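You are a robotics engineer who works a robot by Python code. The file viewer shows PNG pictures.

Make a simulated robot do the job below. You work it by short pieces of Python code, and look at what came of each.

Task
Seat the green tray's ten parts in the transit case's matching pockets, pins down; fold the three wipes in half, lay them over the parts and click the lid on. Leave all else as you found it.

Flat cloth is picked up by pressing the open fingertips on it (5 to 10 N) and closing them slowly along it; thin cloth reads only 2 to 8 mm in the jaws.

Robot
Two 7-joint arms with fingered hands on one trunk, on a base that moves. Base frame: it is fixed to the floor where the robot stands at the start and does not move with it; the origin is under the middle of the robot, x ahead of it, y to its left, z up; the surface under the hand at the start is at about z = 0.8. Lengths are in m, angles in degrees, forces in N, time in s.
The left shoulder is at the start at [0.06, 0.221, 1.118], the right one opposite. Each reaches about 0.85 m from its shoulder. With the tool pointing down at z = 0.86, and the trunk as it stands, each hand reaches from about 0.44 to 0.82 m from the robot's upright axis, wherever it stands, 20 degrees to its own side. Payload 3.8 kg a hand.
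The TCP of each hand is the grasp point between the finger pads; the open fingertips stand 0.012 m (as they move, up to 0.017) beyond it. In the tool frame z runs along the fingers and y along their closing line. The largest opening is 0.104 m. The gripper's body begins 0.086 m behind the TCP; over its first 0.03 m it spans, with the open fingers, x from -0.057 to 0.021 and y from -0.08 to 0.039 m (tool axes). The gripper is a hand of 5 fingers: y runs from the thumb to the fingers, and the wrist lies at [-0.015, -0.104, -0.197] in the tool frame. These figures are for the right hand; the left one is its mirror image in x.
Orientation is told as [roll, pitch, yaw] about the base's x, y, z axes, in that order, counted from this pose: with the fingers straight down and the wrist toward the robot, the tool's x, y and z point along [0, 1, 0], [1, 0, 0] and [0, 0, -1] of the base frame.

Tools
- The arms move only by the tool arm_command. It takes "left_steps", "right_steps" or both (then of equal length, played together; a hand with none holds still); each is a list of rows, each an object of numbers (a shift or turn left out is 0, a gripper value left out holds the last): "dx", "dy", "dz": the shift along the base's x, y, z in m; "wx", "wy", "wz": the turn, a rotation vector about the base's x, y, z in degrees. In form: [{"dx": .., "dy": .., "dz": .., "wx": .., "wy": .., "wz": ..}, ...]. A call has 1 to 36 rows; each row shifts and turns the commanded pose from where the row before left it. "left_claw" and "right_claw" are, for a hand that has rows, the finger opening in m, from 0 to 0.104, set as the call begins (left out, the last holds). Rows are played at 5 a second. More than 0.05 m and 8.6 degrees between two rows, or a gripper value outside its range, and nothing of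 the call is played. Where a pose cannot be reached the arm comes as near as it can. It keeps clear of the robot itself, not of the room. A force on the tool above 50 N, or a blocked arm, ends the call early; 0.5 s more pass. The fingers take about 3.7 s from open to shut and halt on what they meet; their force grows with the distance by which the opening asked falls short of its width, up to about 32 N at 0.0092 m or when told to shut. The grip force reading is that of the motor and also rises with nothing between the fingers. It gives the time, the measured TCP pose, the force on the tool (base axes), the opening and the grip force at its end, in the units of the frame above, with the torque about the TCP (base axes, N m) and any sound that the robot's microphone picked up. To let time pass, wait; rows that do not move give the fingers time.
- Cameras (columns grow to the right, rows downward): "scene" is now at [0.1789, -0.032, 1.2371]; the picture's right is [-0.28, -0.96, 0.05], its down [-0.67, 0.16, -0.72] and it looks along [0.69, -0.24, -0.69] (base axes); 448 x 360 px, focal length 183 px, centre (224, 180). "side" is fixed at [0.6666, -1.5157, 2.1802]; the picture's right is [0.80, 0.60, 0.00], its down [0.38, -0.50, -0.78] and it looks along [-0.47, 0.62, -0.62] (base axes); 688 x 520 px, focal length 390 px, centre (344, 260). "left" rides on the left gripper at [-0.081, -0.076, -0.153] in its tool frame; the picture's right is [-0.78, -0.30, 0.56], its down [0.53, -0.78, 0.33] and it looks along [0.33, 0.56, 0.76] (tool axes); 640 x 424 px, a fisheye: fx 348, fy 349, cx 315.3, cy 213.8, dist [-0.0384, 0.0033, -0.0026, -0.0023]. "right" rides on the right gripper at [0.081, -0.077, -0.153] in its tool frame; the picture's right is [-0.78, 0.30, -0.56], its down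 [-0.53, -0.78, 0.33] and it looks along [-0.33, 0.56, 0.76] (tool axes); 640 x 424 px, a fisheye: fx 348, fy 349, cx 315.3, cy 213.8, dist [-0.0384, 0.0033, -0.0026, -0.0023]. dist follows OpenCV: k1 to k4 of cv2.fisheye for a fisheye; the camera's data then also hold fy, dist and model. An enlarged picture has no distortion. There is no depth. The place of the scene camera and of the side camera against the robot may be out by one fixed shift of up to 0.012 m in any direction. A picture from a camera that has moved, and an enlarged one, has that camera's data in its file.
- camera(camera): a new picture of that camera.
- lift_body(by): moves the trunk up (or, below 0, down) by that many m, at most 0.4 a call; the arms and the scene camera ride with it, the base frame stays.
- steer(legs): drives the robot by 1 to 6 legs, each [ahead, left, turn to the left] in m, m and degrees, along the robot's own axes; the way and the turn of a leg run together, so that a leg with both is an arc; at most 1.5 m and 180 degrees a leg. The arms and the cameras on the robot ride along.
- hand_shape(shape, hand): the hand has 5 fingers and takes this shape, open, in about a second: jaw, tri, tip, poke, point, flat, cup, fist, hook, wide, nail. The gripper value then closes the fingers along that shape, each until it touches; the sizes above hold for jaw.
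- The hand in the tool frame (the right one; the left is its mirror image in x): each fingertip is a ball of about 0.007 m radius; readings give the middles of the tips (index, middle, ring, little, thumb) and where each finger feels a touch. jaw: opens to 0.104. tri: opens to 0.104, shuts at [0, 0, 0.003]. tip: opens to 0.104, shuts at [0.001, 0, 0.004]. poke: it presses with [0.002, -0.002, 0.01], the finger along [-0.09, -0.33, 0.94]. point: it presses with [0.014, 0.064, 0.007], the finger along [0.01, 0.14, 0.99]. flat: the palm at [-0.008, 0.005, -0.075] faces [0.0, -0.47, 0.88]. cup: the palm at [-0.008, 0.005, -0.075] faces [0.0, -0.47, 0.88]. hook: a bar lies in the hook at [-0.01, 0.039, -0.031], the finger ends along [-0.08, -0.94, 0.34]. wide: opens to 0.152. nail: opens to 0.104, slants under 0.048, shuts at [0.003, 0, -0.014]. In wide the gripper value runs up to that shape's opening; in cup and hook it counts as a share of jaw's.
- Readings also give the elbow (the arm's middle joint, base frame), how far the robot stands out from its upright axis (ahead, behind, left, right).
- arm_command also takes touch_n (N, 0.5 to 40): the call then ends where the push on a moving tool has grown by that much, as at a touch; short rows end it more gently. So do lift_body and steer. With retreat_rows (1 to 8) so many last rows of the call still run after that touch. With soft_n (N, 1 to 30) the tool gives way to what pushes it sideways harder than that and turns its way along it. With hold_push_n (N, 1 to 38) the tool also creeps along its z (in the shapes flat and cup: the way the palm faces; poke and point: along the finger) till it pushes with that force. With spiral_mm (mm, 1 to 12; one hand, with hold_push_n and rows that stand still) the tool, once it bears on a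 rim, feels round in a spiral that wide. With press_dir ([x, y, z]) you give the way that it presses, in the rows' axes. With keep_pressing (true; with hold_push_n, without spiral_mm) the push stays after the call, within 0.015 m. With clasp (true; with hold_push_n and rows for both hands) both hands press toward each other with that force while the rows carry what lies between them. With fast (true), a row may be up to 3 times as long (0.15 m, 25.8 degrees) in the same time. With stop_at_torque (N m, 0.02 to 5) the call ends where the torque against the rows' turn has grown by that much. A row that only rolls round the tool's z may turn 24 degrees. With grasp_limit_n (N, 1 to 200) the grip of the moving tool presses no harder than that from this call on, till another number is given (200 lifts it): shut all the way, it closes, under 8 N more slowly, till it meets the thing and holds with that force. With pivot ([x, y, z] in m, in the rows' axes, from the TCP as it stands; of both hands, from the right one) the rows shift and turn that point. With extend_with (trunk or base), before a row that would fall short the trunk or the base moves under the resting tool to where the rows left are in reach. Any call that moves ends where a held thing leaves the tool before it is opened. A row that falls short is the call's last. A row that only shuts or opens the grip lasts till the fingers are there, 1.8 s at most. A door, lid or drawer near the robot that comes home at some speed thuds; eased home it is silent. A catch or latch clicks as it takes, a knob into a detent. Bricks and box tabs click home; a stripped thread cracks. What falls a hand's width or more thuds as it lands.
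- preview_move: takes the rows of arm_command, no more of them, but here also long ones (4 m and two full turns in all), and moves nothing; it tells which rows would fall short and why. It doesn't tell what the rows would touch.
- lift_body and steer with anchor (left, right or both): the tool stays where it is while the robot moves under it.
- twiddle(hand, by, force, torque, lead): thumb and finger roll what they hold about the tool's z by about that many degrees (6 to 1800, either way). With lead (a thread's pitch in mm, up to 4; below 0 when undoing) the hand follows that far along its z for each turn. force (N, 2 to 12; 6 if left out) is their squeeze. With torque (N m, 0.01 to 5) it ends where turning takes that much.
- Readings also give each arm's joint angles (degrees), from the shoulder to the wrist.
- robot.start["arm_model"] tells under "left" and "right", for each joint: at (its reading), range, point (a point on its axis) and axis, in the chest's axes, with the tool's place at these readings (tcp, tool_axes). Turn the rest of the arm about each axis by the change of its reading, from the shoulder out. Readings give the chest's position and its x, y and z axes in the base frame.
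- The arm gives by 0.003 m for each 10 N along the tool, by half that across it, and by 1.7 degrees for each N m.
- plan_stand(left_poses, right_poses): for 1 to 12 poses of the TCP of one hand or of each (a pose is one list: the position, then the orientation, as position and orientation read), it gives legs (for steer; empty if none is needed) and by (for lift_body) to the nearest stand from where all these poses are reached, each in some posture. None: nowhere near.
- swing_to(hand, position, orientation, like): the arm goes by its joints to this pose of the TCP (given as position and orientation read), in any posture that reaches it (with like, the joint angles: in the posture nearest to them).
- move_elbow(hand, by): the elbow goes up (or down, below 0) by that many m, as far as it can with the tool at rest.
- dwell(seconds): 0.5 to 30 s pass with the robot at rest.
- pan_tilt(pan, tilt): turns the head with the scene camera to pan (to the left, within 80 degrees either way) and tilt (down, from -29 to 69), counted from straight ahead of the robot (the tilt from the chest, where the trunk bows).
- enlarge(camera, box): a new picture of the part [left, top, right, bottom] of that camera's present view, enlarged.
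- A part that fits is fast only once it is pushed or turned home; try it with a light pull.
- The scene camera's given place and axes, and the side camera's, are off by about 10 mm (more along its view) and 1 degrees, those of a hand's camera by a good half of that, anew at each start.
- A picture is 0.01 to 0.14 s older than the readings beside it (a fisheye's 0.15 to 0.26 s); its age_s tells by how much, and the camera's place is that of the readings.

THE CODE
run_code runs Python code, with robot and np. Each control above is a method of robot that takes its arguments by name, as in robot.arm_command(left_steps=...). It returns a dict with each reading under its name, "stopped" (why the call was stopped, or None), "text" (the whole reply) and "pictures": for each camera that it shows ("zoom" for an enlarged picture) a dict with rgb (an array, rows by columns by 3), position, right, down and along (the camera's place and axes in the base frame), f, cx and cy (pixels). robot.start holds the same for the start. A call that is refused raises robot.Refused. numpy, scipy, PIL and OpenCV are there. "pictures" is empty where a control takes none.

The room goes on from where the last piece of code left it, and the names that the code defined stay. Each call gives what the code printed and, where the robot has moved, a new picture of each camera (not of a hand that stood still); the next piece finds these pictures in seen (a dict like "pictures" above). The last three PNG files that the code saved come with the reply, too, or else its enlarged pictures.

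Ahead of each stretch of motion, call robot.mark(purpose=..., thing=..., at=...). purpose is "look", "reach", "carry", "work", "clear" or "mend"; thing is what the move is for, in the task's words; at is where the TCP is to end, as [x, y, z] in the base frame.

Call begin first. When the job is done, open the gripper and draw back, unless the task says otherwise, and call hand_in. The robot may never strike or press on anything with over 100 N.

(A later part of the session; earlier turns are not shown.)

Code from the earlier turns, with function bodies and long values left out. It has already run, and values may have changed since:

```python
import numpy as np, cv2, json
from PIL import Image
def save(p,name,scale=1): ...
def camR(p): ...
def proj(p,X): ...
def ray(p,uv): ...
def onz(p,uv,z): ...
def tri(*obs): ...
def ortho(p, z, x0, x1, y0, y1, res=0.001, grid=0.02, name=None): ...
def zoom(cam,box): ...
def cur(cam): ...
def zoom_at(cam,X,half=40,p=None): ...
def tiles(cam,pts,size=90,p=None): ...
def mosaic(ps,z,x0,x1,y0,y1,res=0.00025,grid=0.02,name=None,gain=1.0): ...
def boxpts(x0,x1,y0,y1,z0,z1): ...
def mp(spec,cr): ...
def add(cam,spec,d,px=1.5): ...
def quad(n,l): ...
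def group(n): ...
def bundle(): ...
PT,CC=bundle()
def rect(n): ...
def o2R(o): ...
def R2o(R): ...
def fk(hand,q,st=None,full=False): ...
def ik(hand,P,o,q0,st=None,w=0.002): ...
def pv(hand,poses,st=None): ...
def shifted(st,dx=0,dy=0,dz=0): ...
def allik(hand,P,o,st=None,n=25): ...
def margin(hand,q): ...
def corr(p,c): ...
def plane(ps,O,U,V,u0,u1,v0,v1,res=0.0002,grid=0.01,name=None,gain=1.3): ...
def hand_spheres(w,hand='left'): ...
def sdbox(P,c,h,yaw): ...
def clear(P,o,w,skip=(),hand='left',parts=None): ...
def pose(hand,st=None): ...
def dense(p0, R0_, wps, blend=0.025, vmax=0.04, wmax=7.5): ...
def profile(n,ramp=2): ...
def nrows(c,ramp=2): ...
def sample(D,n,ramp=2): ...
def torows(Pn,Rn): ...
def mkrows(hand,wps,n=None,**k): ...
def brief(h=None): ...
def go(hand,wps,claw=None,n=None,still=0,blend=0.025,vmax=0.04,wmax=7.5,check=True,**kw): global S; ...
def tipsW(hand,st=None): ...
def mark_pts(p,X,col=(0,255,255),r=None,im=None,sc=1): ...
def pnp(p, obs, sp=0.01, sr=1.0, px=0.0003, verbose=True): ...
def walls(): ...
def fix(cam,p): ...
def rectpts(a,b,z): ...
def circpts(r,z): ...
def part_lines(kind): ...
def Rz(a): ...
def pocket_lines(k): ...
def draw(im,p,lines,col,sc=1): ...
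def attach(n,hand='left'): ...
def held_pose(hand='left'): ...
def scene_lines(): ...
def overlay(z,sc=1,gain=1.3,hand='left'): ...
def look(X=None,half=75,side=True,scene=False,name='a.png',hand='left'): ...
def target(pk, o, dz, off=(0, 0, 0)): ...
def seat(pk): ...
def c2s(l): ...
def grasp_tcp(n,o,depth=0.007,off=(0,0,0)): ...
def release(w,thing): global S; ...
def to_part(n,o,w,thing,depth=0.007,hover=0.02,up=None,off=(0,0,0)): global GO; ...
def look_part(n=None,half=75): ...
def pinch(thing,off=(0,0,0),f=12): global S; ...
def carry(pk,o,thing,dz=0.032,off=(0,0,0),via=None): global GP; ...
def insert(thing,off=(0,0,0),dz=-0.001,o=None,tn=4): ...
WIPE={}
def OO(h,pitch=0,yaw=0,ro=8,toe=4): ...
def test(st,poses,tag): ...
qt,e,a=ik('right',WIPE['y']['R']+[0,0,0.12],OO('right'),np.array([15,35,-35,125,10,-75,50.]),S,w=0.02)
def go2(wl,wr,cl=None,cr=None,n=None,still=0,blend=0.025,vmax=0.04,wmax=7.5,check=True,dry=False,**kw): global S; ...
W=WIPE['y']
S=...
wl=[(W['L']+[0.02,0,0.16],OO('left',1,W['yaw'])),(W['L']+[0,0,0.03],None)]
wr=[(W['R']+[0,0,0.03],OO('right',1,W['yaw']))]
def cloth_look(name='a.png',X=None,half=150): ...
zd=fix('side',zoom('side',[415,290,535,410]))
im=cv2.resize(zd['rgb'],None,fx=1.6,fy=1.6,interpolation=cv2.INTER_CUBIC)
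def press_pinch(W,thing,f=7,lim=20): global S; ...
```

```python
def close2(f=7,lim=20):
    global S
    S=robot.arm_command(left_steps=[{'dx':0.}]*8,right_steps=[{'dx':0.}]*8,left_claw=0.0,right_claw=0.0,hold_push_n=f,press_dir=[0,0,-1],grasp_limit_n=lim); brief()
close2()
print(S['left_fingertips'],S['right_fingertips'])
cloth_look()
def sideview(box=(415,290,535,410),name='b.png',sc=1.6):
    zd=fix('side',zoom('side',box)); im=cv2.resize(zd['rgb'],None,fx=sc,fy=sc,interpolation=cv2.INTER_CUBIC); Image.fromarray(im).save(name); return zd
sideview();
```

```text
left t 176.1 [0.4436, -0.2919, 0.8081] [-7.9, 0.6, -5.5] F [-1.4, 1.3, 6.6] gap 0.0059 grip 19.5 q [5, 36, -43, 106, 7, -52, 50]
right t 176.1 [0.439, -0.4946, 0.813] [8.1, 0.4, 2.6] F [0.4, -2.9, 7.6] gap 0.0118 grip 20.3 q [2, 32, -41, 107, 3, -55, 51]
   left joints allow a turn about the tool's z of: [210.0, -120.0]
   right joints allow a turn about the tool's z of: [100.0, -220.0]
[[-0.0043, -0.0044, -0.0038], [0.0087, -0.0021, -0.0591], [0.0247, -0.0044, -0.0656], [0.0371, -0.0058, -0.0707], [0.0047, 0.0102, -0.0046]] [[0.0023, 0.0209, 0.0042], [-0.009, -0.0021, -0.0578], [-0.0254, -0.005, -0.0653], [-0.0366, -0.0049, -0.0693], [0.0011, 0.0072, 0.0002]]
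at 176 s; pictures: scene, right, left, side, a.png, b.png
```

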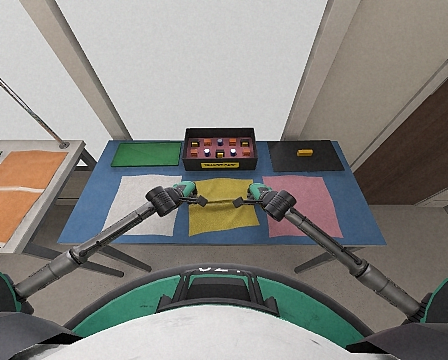

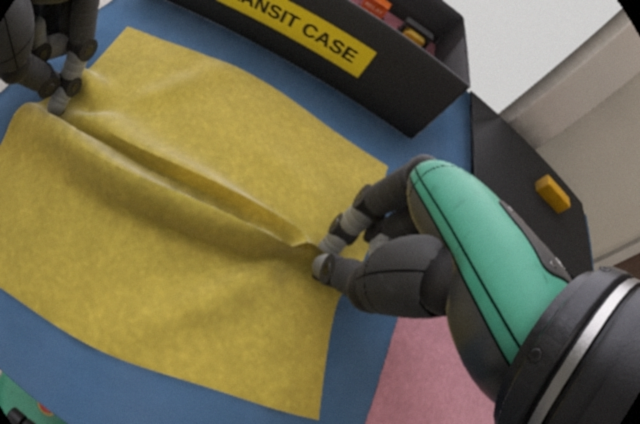

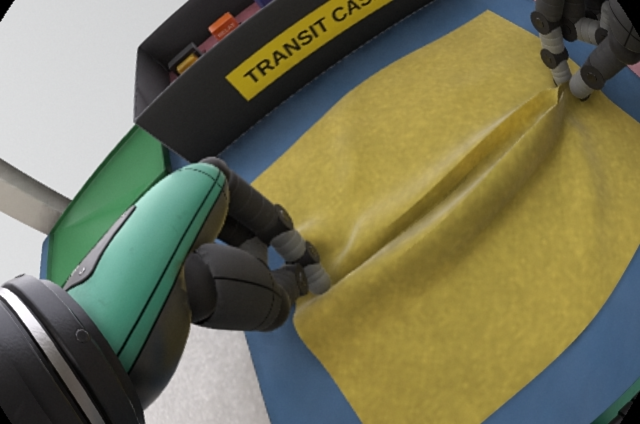

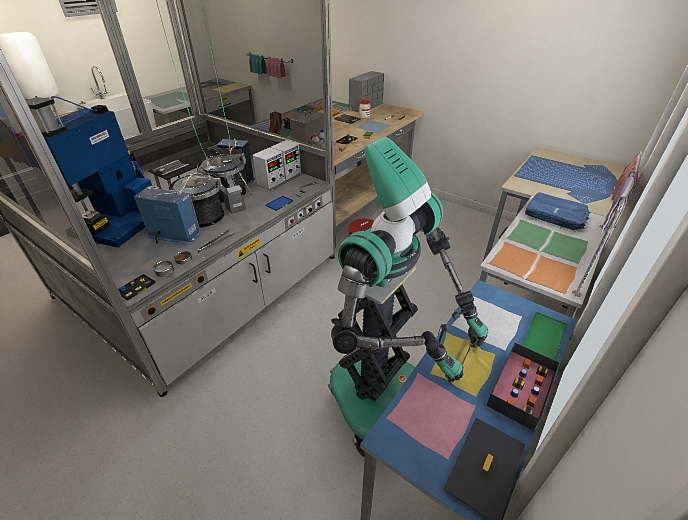

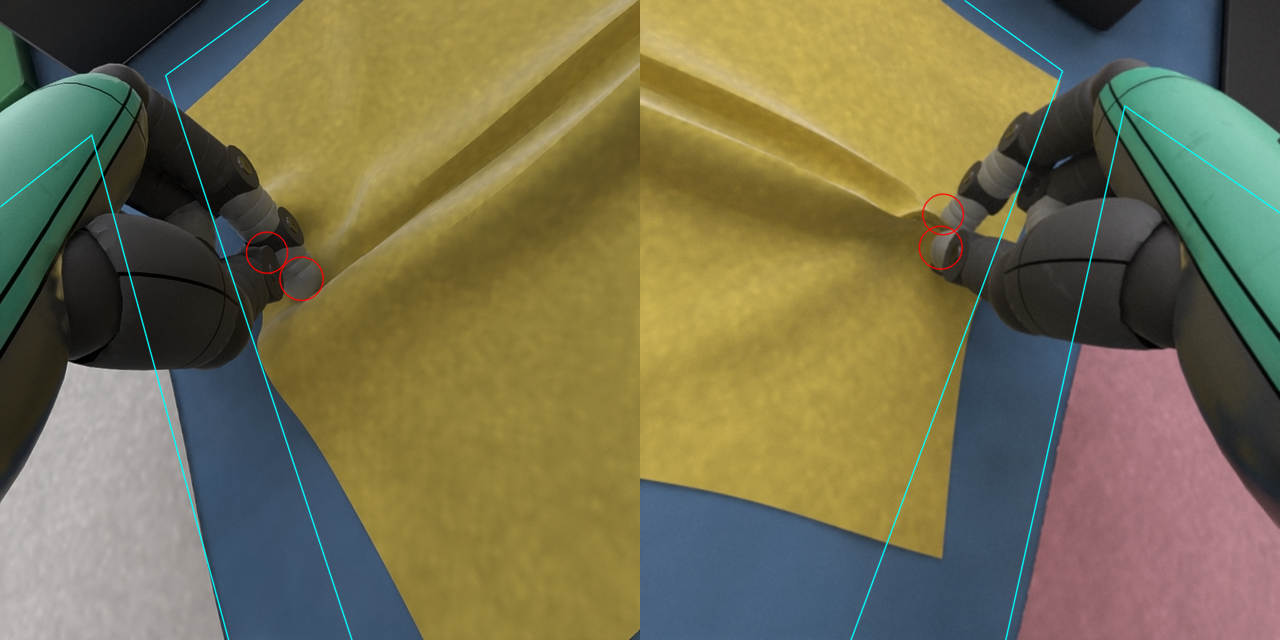

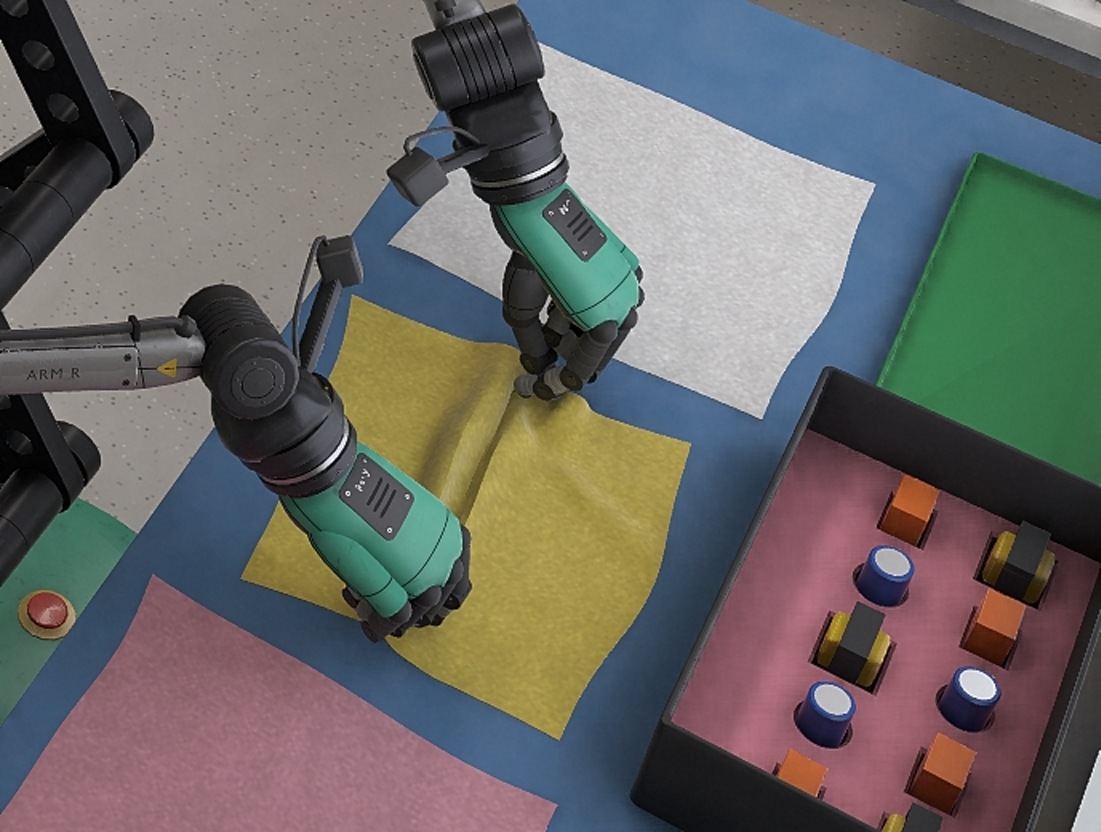

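```python
def cross_look(name='a.png',half=60):
    ims=[]
    for cam,h in (('right','left'),('left','right')):
        ims.append(zoom_at(cam,pose(h)[0],half)['rgb'])
    top=np.hstack(ims); ims=[]
    for h in ('left','right'): ims.append(zoom_at(h,pose(h)[0],half)['rgb'])
    im=np.vstack([top,np.hstack(ims)]); im=(255*(im/255.)**(1/1.3)).astype(np.uint8); Image.fromarray(im).save(name)
cross_look()
print(S['text'])
```

```text
time: 176.1
left_position: [0.4436, -0.2919, 0.8081]
left_orientation: [-7.9, 0.6, -5.5]
left_wrist_force: [-1.4, 1.3, 6.6]
left_mean force: [-1.35, 0.85, 5.53]
left_ft_torque: [-0.05, -0.1, 0.0]
left_finger_gap: 0.0059
left_grip_force: 19.5
left_shape: tip
left_fingertips: [[-0.0043, -0.0044, -0.0038], [0.0087, -0.0021, -0.0591], [0.0247, -0.0044, -0.0656], [0.0371, -0.0058, -0.0707], [0.0047, 0.0102, -0.0046]]
left_joint angles: [5.3, 35.8, -43.4, 106.0, 7.1, -52.2, 50.5]
left_elbow: [0.107, -0.0228, 1.0638]
right_position: [0.439, -0.4946, 0.813]
right_orientation: [8.1, 0.4, 2.6]
right_wrist_force: [0.4, -2.9, 7.6]
right_mean force: [0.47, -2.01, 6.87]
right_ft_torque: [-0.02, -0.09, -0.05]
right_finger_gap: 0.0118
right_grip_force: 20.3
right_shape: tip
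right_fingertips: [[0.0023, 0.0209, 0.0042], [-0.009, -0.0021, -0.0578], [-0.0254, -0.005, -0.0653], [-0.0366, -0.0049, -0.0693], [0.0011, 0.0072, 0.0002]]
right_joint angles: [2.4, 31.7, -40.8, 107.2, 3.0, -55.3, 50.7]
right_elbow: [0.093, -0.756, 1.0519]
left joints allow a turn about the tool's z of: [210.0, -120.0]
right joints allow a turn about the tool's z of: [100.0, -220.0]
trunk travel left (down, up): [-0.38, 0.076]
robot x, y, heading: [0.0506, -0.3979, -0.3]
stands out: [0.44, 0.36, 0.46, 0.43]
chest position: [0.0239, -0.398, 1.3107]
chest axes: [[0.9999, -0.0036, -0.0153], [0.0036, 1.0, 0.0002], [0.0153, -0.0003, 0.9999]]
head pan, tilt: [0.0, 55.0]
at 176 s; pictures: a.png
```

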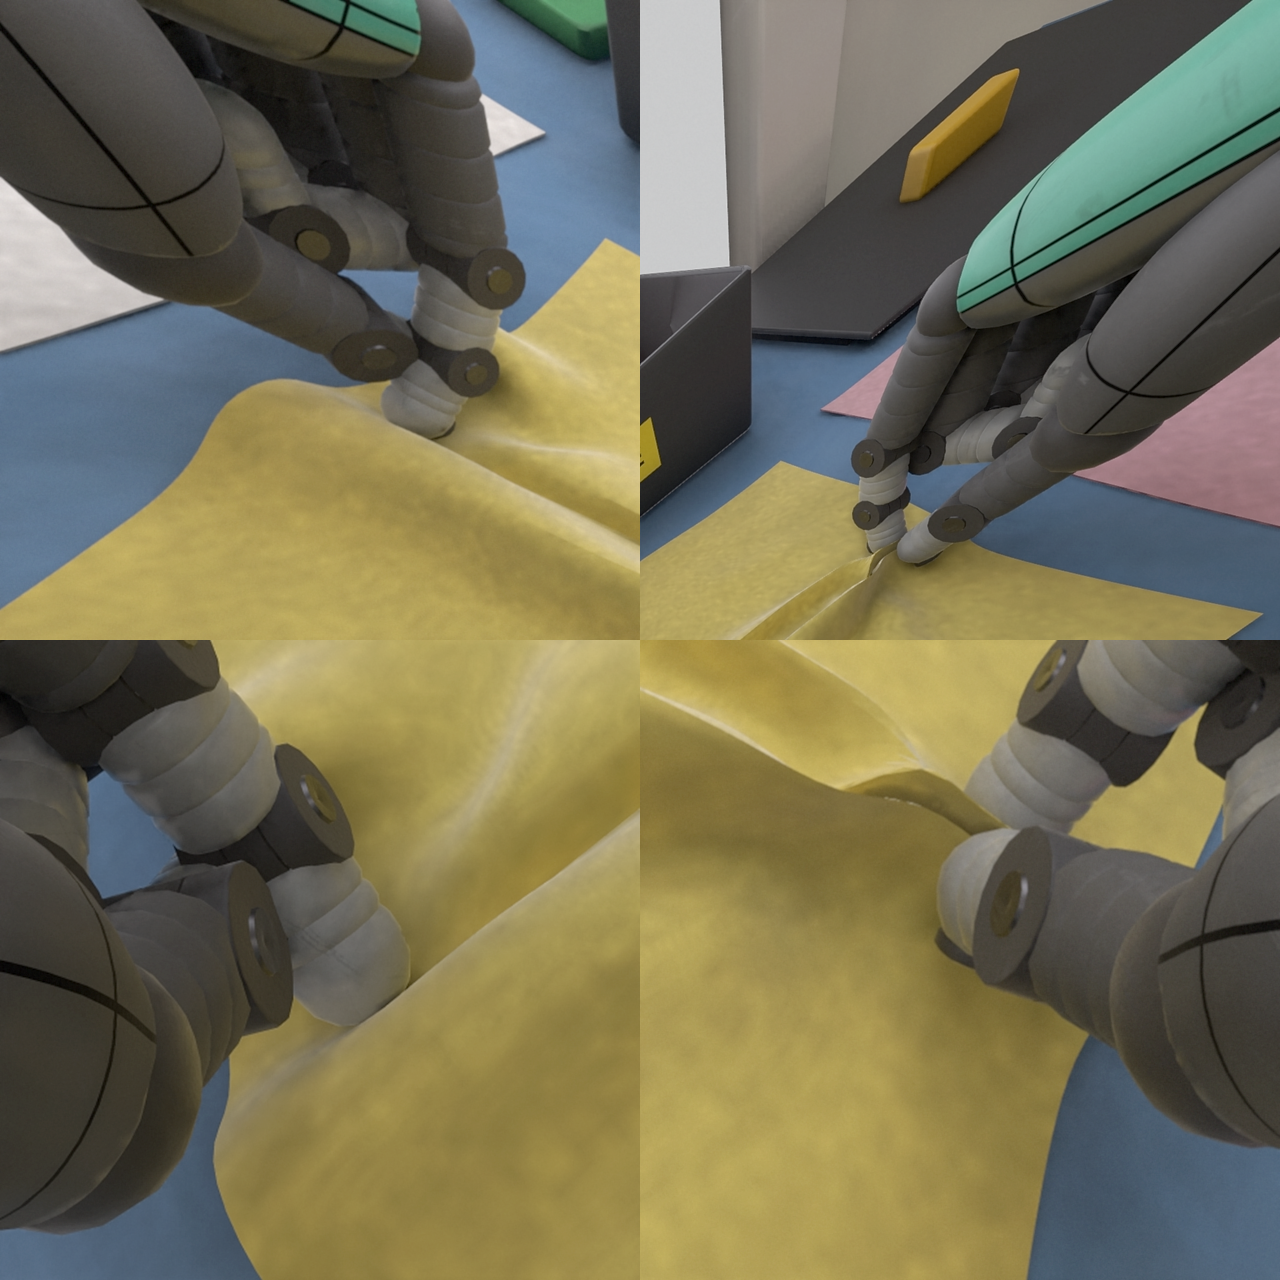

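```python
pL,pR=pose('left')[0],pose('right')[0]
robot.mark(purpose='work',thing='fold the yellow wipe in half by lifting its middle line',at=[pL[0],pL[1],0.94])
go2([([pL[0],pL[1],0.855],None)],[([pR[0]-0.003,pR[1],0.855],None)],vmax=0.012)
print(S['left_fingertips'][0::4],S['right_fingertips'][0::4])
cross_look(half=75); sideview();
```

```text
left t 177.2 [0.4435, -0.2903, 0.8344] [-7.9, 0.9, -5.4] F [-0.1, 0.5, -0.2] gap 0.0 grip 0.1 q [6, 38, -42, 111, 9, -56, 50]
right t 177.2 [0.4369, -0.4946, 0.8359] [8.0, 1.0, 2.7] F [0.2, 0.1, 0.3] gap 0.0118 grip 19.3 q [2, 33, -40, 112, 5, -60, 50]
STOPPED stopped in row 4 (left hand): the held thing left the tool; the commanded pose is now the measured one
   left joints allow a turn about the tool's z of: [210.0, -110.0]
   right joints allow a turn about the tool's z of: [100.0, -220.0]
   stopped in row 4 (left hand): the held thing left the tool; the commanded pose is now the measured one
[[-0.0031, -0.0001, 0.0011], [0.0069, 0.0054, -0.001]] [[0.0023, 0.0209, 0.0042], [0.0011, 0.0072, 0.0002]]
at 179 s; pictures: scene, right, left, side, a.png, b.png
```

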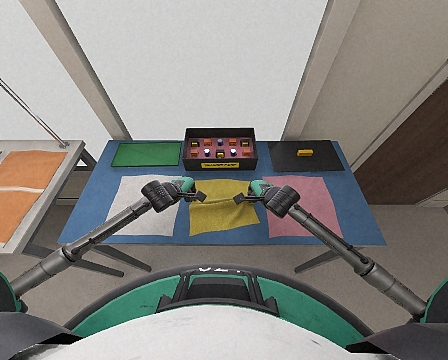

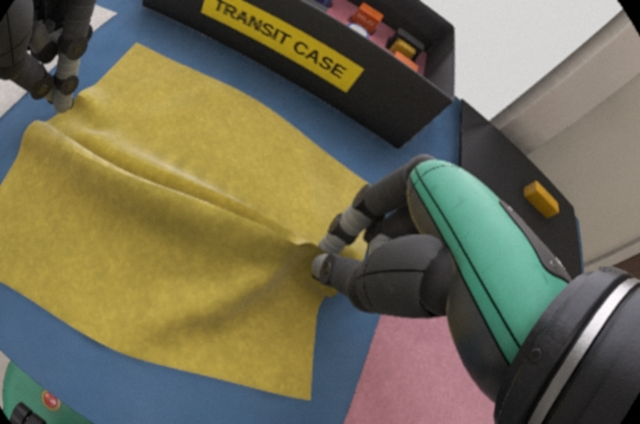

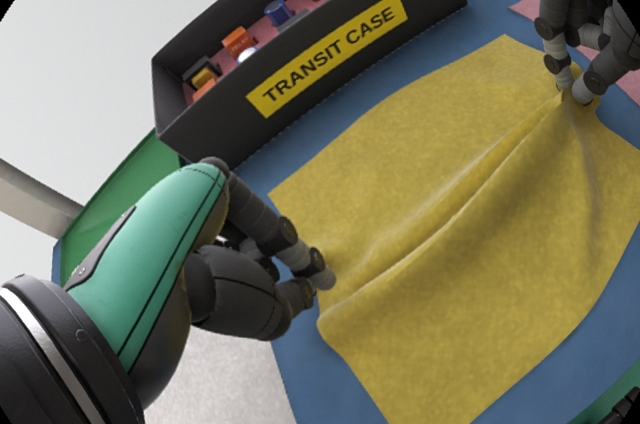

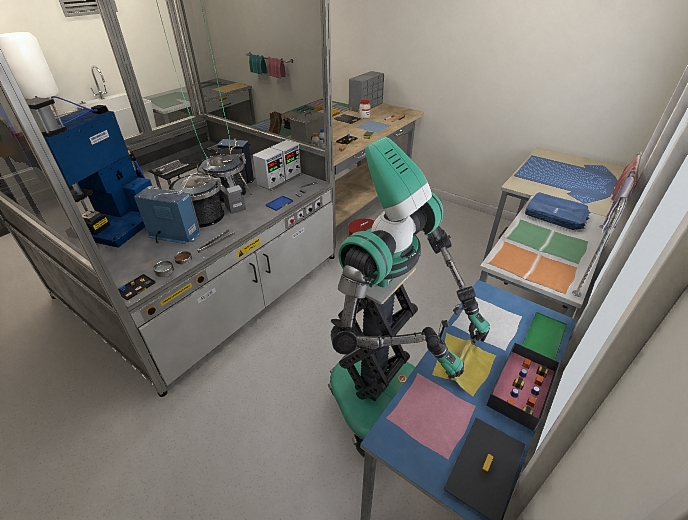

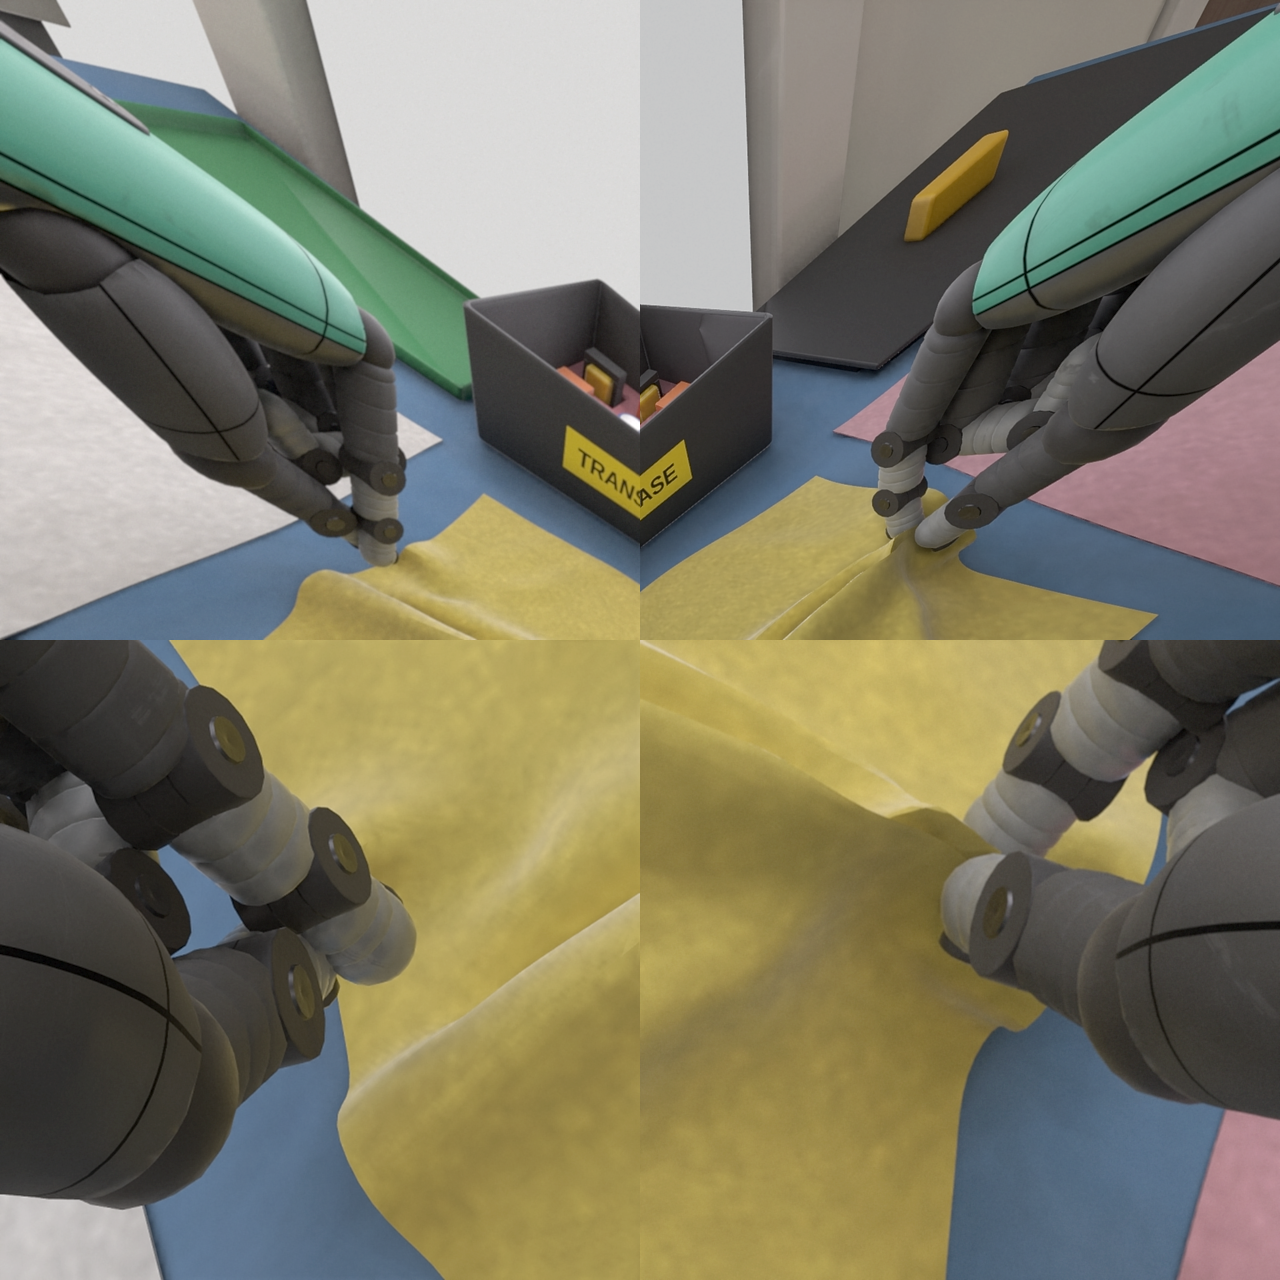

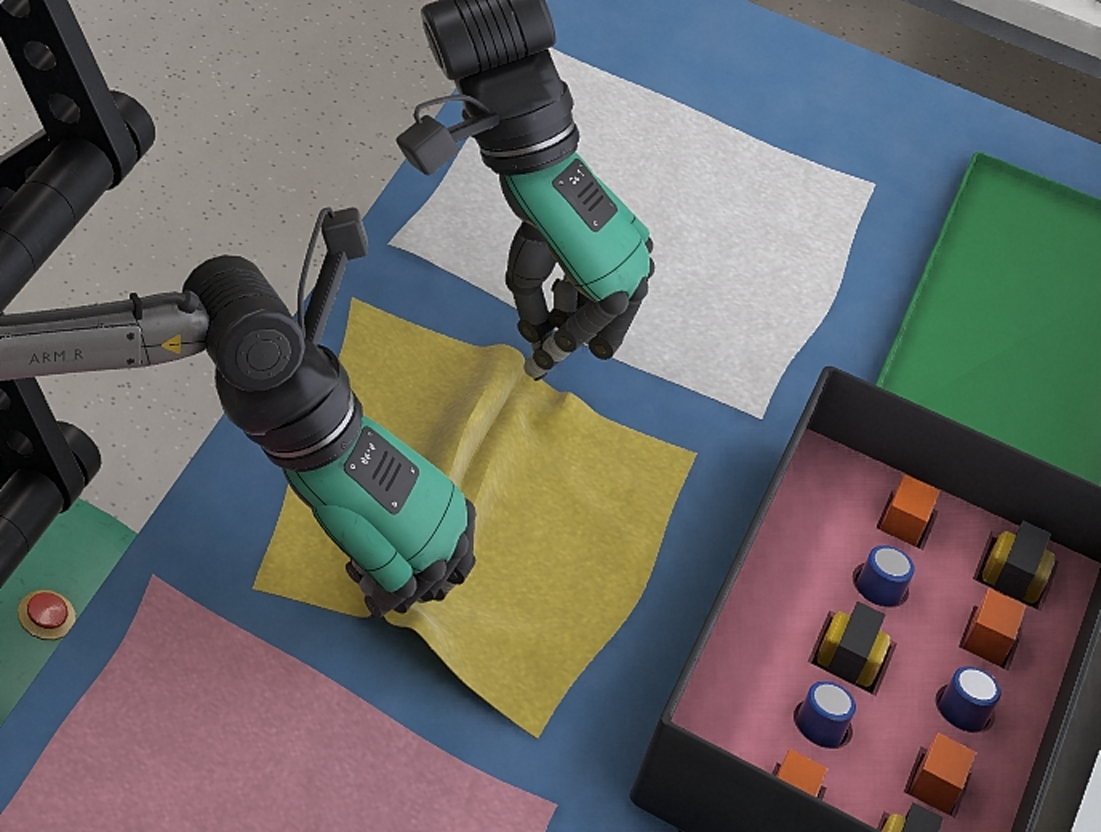

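```python
zd=fix('side',zoom('side',[425,320,515,405]))
a=mosaic([zd],0.803,0.29,0.60,-0.55,-0.22,0.0004,0.02,'a.png')
TR=[fix('left',p) for p in tiles('left',boxpts(0.33,0.56,-0.36,-0.26,0.8,0.82),200)]
mosaic(TR,0.803,0.29,0.60,-0.55,-0.22,0.0004,0.02,'b.png')
zr=fix('right',zoom_at('right',[0.44,-0.28,0.81],110))
plane([zr],[0.44,-0.273,0.80],[1,0,0],[0,0,-1],-0.13,0.13,-0.06,0.03,res=0.0002,grid=0.02,name='c.png');
```

```text
at 179 s; pictures: a.png, b.png, c.png
```

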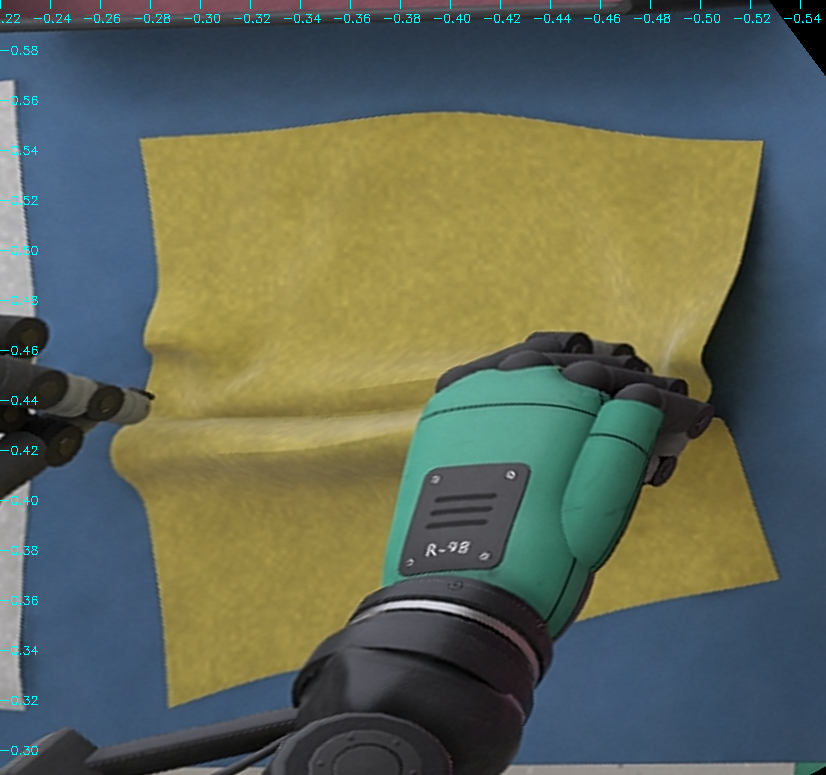

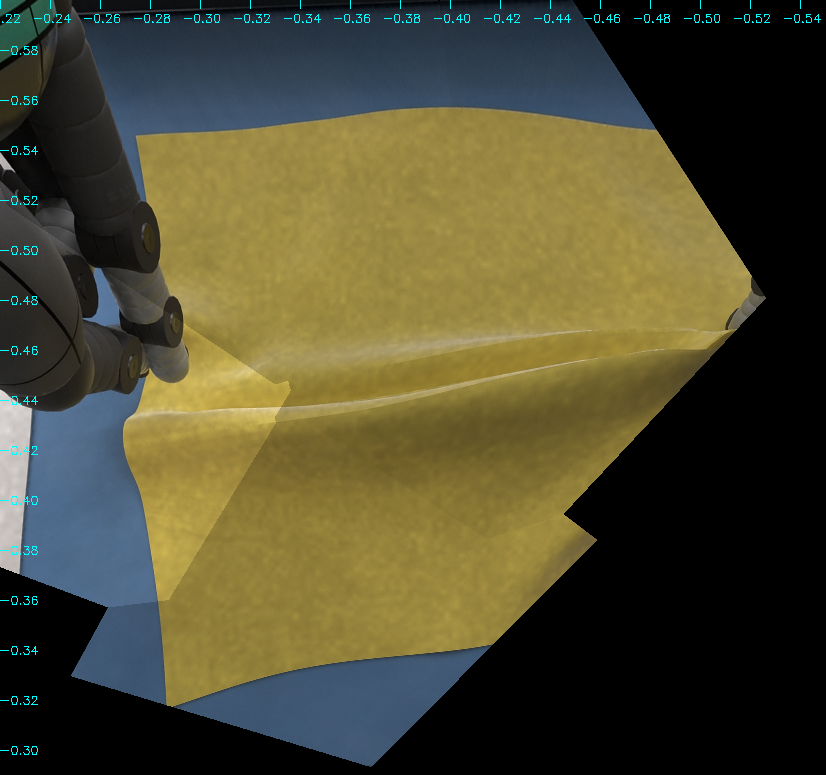

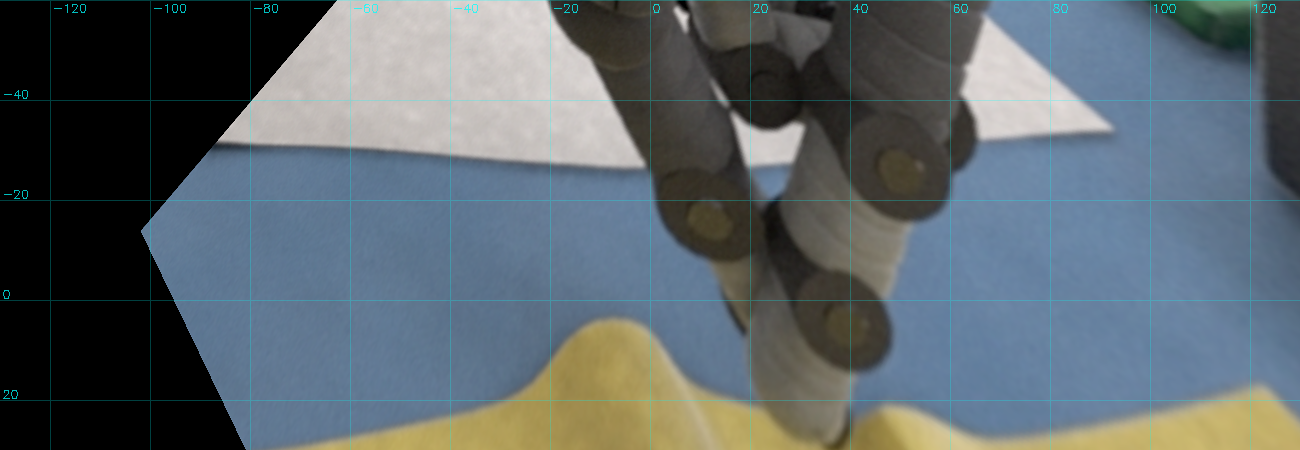

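```python
robot.mark(purpose='mend',thing='yellow wipe: grip its left end anew',at=[0.431,-0.306,0.813])
go('left',[([0.431,-0.306,0.853],[0,0.5,-3])],claw=0.03,vmax=0.015,n=4)
S=robot.hand_shape(shape='tri',hand='left'); print(S['left_fingertips'],S['left_finger_gap'])
go('left',[([0.431,-0.306,0.842],None)],claw=0.046,vmax=0.015,n=9)
print(S['left_fingertips'])
cross_look(half=75)
```

```text
left t 180.9 [0.4306, -0.307, 0.852] [-0.1, 0.5, -3.1] F [-0.1, 0.5, -0.3] gap 0.0277 grip 0.0 q [6, 32, -46, 115, -2, -70, 52]
   left joints allow a turn about the tool's z of: [230.0, -90.0]
[[-0.0086, 0.0556, 0.004], [0.009, 0.0543, 0.0035], [0.025, -0.0068, -0.0555], [0.0358, -0.0075, -0.0617], [0.0003, -0.0577, 0.0019]] 0.0949
left t 185.8 [0.4311, -0.306, 0.8421] [-0.1, 0.5, -3.1] F [-0.1, 0.7, 0.0] gap 0.0465 grip 0.1 q [6, 32, -46, 113, -2, -68, 52]
   left joints allow a turn about the tool's z of: [230.0, -100.0]
[[-0.0083, 0.0301, 0.0043], [0.0092, 0.0307, 0.0047], [0.025, -0.0068, -0.0555], [0.0361, -0.0086, -0.0605], [0.0001, -0.0297, 0.0029]]
at 186 s; pictures: scene, left, side, a.png
```

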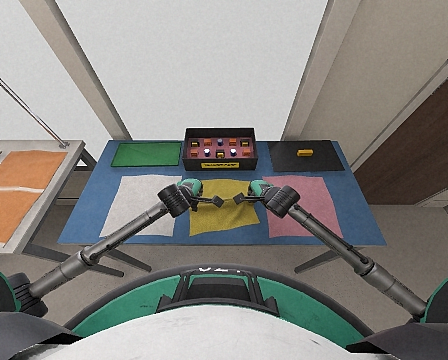

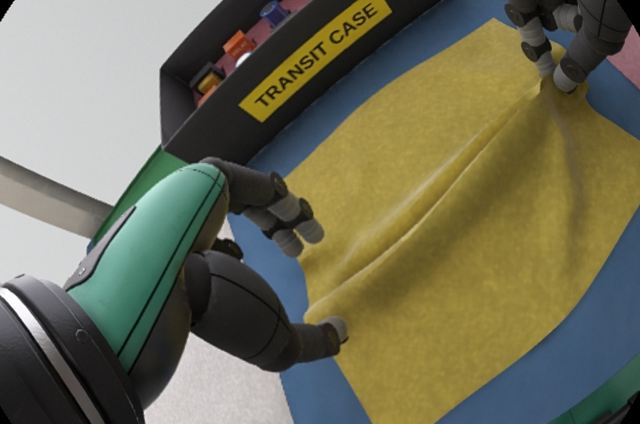

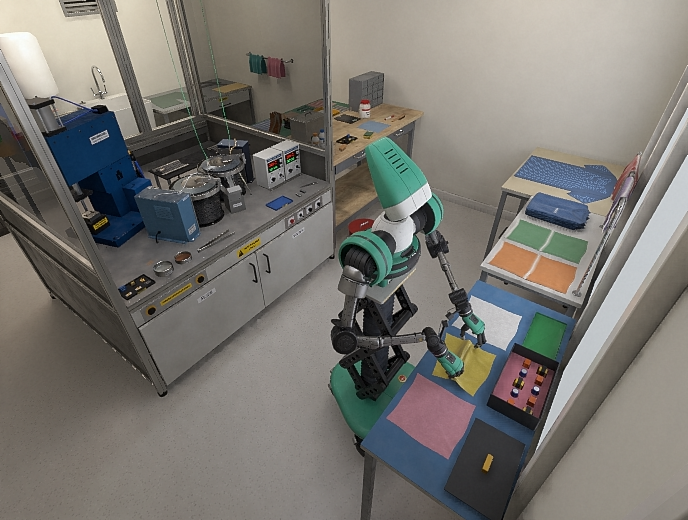

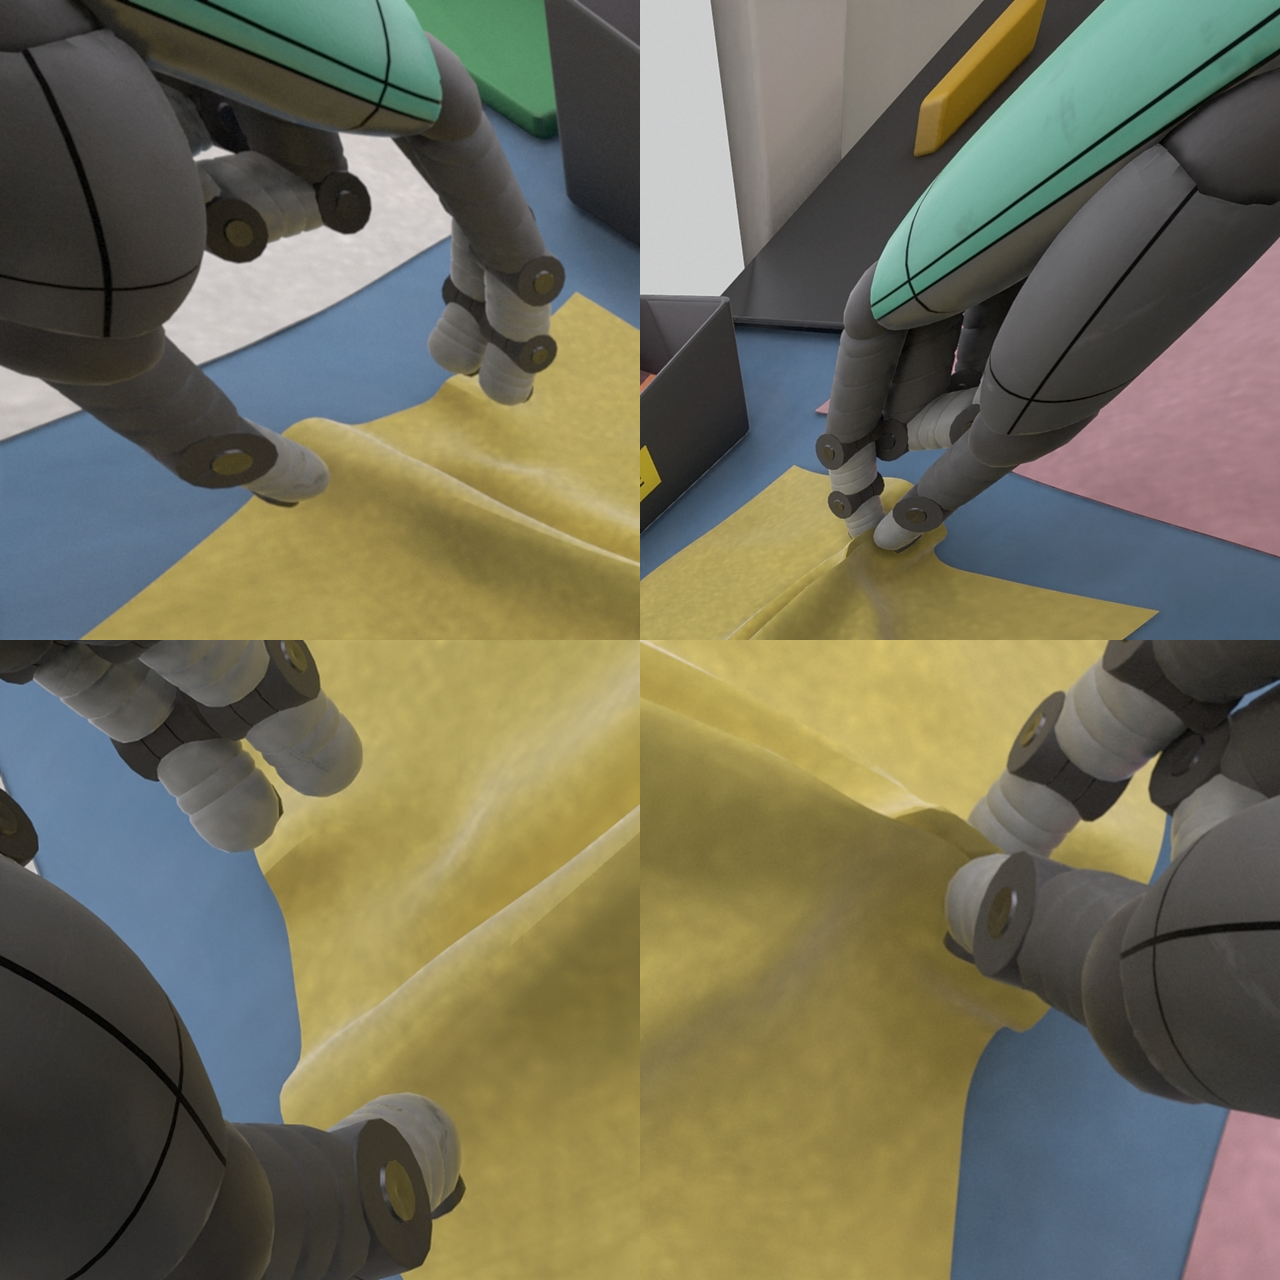

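```python
rows=mkrows('left',[([0.431,-0.306,0.8165],[0,0.5,-3])],vmax=0.012)[0]+[{'dx':0.}]*3
S=robot.arm_command(left_steps=rows,hold_push_n=7,press_dir=[0,0,-1]); brief('left'); print(S['left_ft_torque'],S['left_fingertips'],S.get('left_mean force'))
```

```text
left t 187.9 [0.4321, -0.3056, 0.8151] [-0.1, 0.1, -3.0] F [-0.4, 2.2, 7.7] gap 0.0459 grip 0.1 q [5, 31, -46, 108, -5, -64, 54]
   left joints allow a turn about the tool's z of: [230.0, -100.0]
[-0.07, -0.27, 0.03] [[-0.011, 0.031, 0.0042], [0.0092, 0.0307, 0.0047], [0.025, -0.0068, -0.0555], [0.0361, -0.0086, -0.0605], [-0.0001, -0.031, 0.0029]] [-0.12, 2.33, 10.32]
at 188 s; pictures: scene, left, side
```

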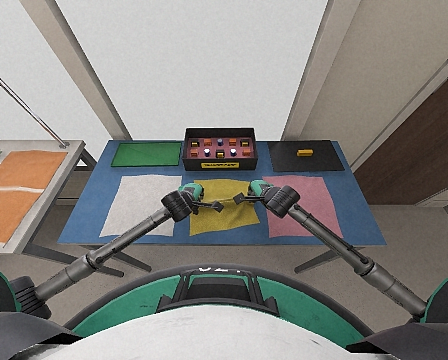

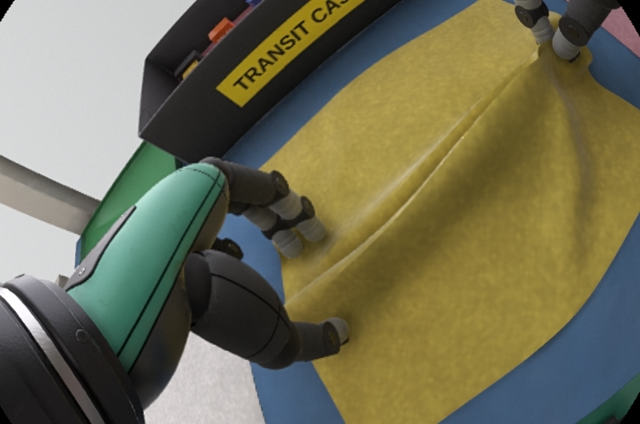

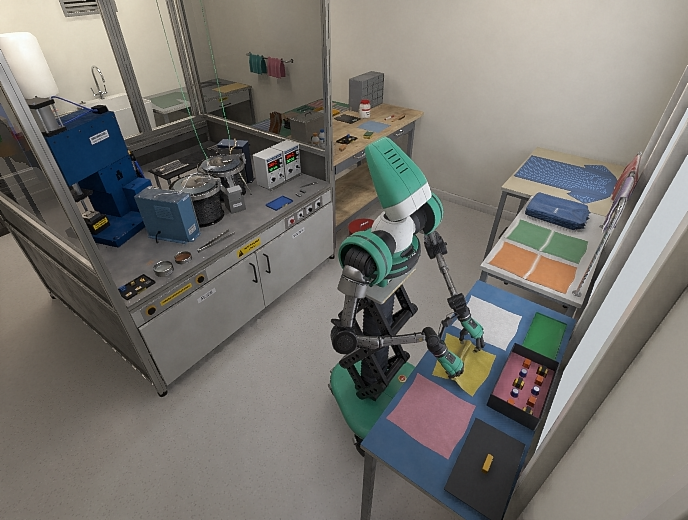

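```python
S=robot.arm_command(left_steps=[{'wy':-0.75},{'wy':-0.75},{'dx':0.},{'dx':0.}],hold_push_n=7,press_dir=[0,0,-1]); brief('left'); print(S['left_ft_torque'],S['left_fingertips'],S.get('left_mean force'))
```

```text
left t 189.1 [0.4319, -0.3065, 0.8152] [0.0, -0.9, -3.0] F [-0.5, 0.8, 7.6] gap 0.0459 grip 0.1 q [5, 31, -47, 109, -6, -63, 54]
   left_touch: [-, -, -, -, [-0.0036, -0.0334, 0.0121]]
   left joints allow a turn about the tool's z of: [230.0, -100.0]
[-0.08, 0.16, -0.01] [[-0.0081, 0.0303, 0.0044], [0.0083, 0.0312, 0.0036], [0.025, -0.0068, -0.0555], [0.0361, -0.0086, -0.0605], [0.0017, -0.0319, 0.0021]] [-0.48, 1.24, 7.19]
at 189 s; pictures: scene, side
```

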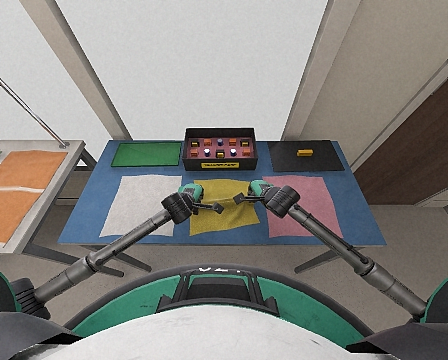

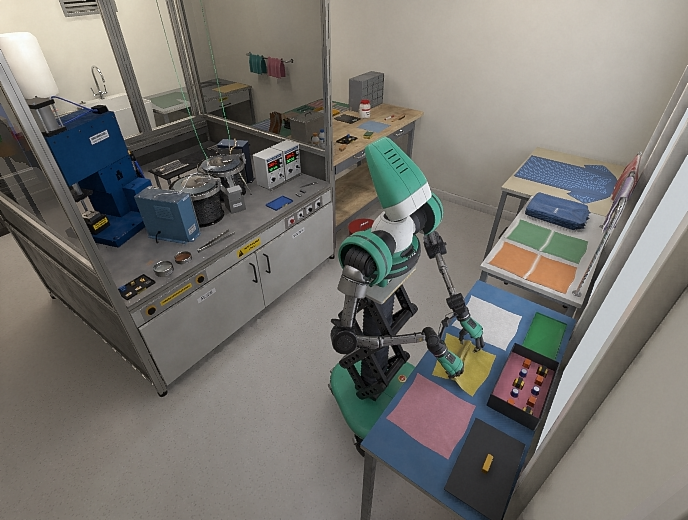

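```python
S=robot.arm_command(left_steps=[{'wy':0.35}]+[{'dx':0.}]*7,left_claw=0.0,hold_push_n=7,press_dir=[0,0,-1],grasp_limit_n=15); brief('left'); print(S['left_ft_torque'],S['left_fingertips'],S.get('left_mean force'))
cross_look(half=75); sideview();
```

```text
left t 191.2 [0.4335, -0.3059, 0.8152] [0.1, -1.1, -3.0] F [1.3, 0.2, 2.8] gap 0.0045 grip 14.2 q [5, 31, -47, 108, -6, -63, 54]
   left joints allow a turn about the tool's z of: [230.0, -100.0]
[-0.06, -0.05, -0.03] [[-0.0088, 0.0008, 0.0035], [0.0077, 0.0022, 0.0041], [0.025, -0.0068, -0.0555], [0.0361, -0.0086, -0.0605], [-0.0003, -0.0204, 0.0027]] [-0.91, 0.55, 6.68]
at 192 s; pictures: scene, left, side, a.png, b.png
```

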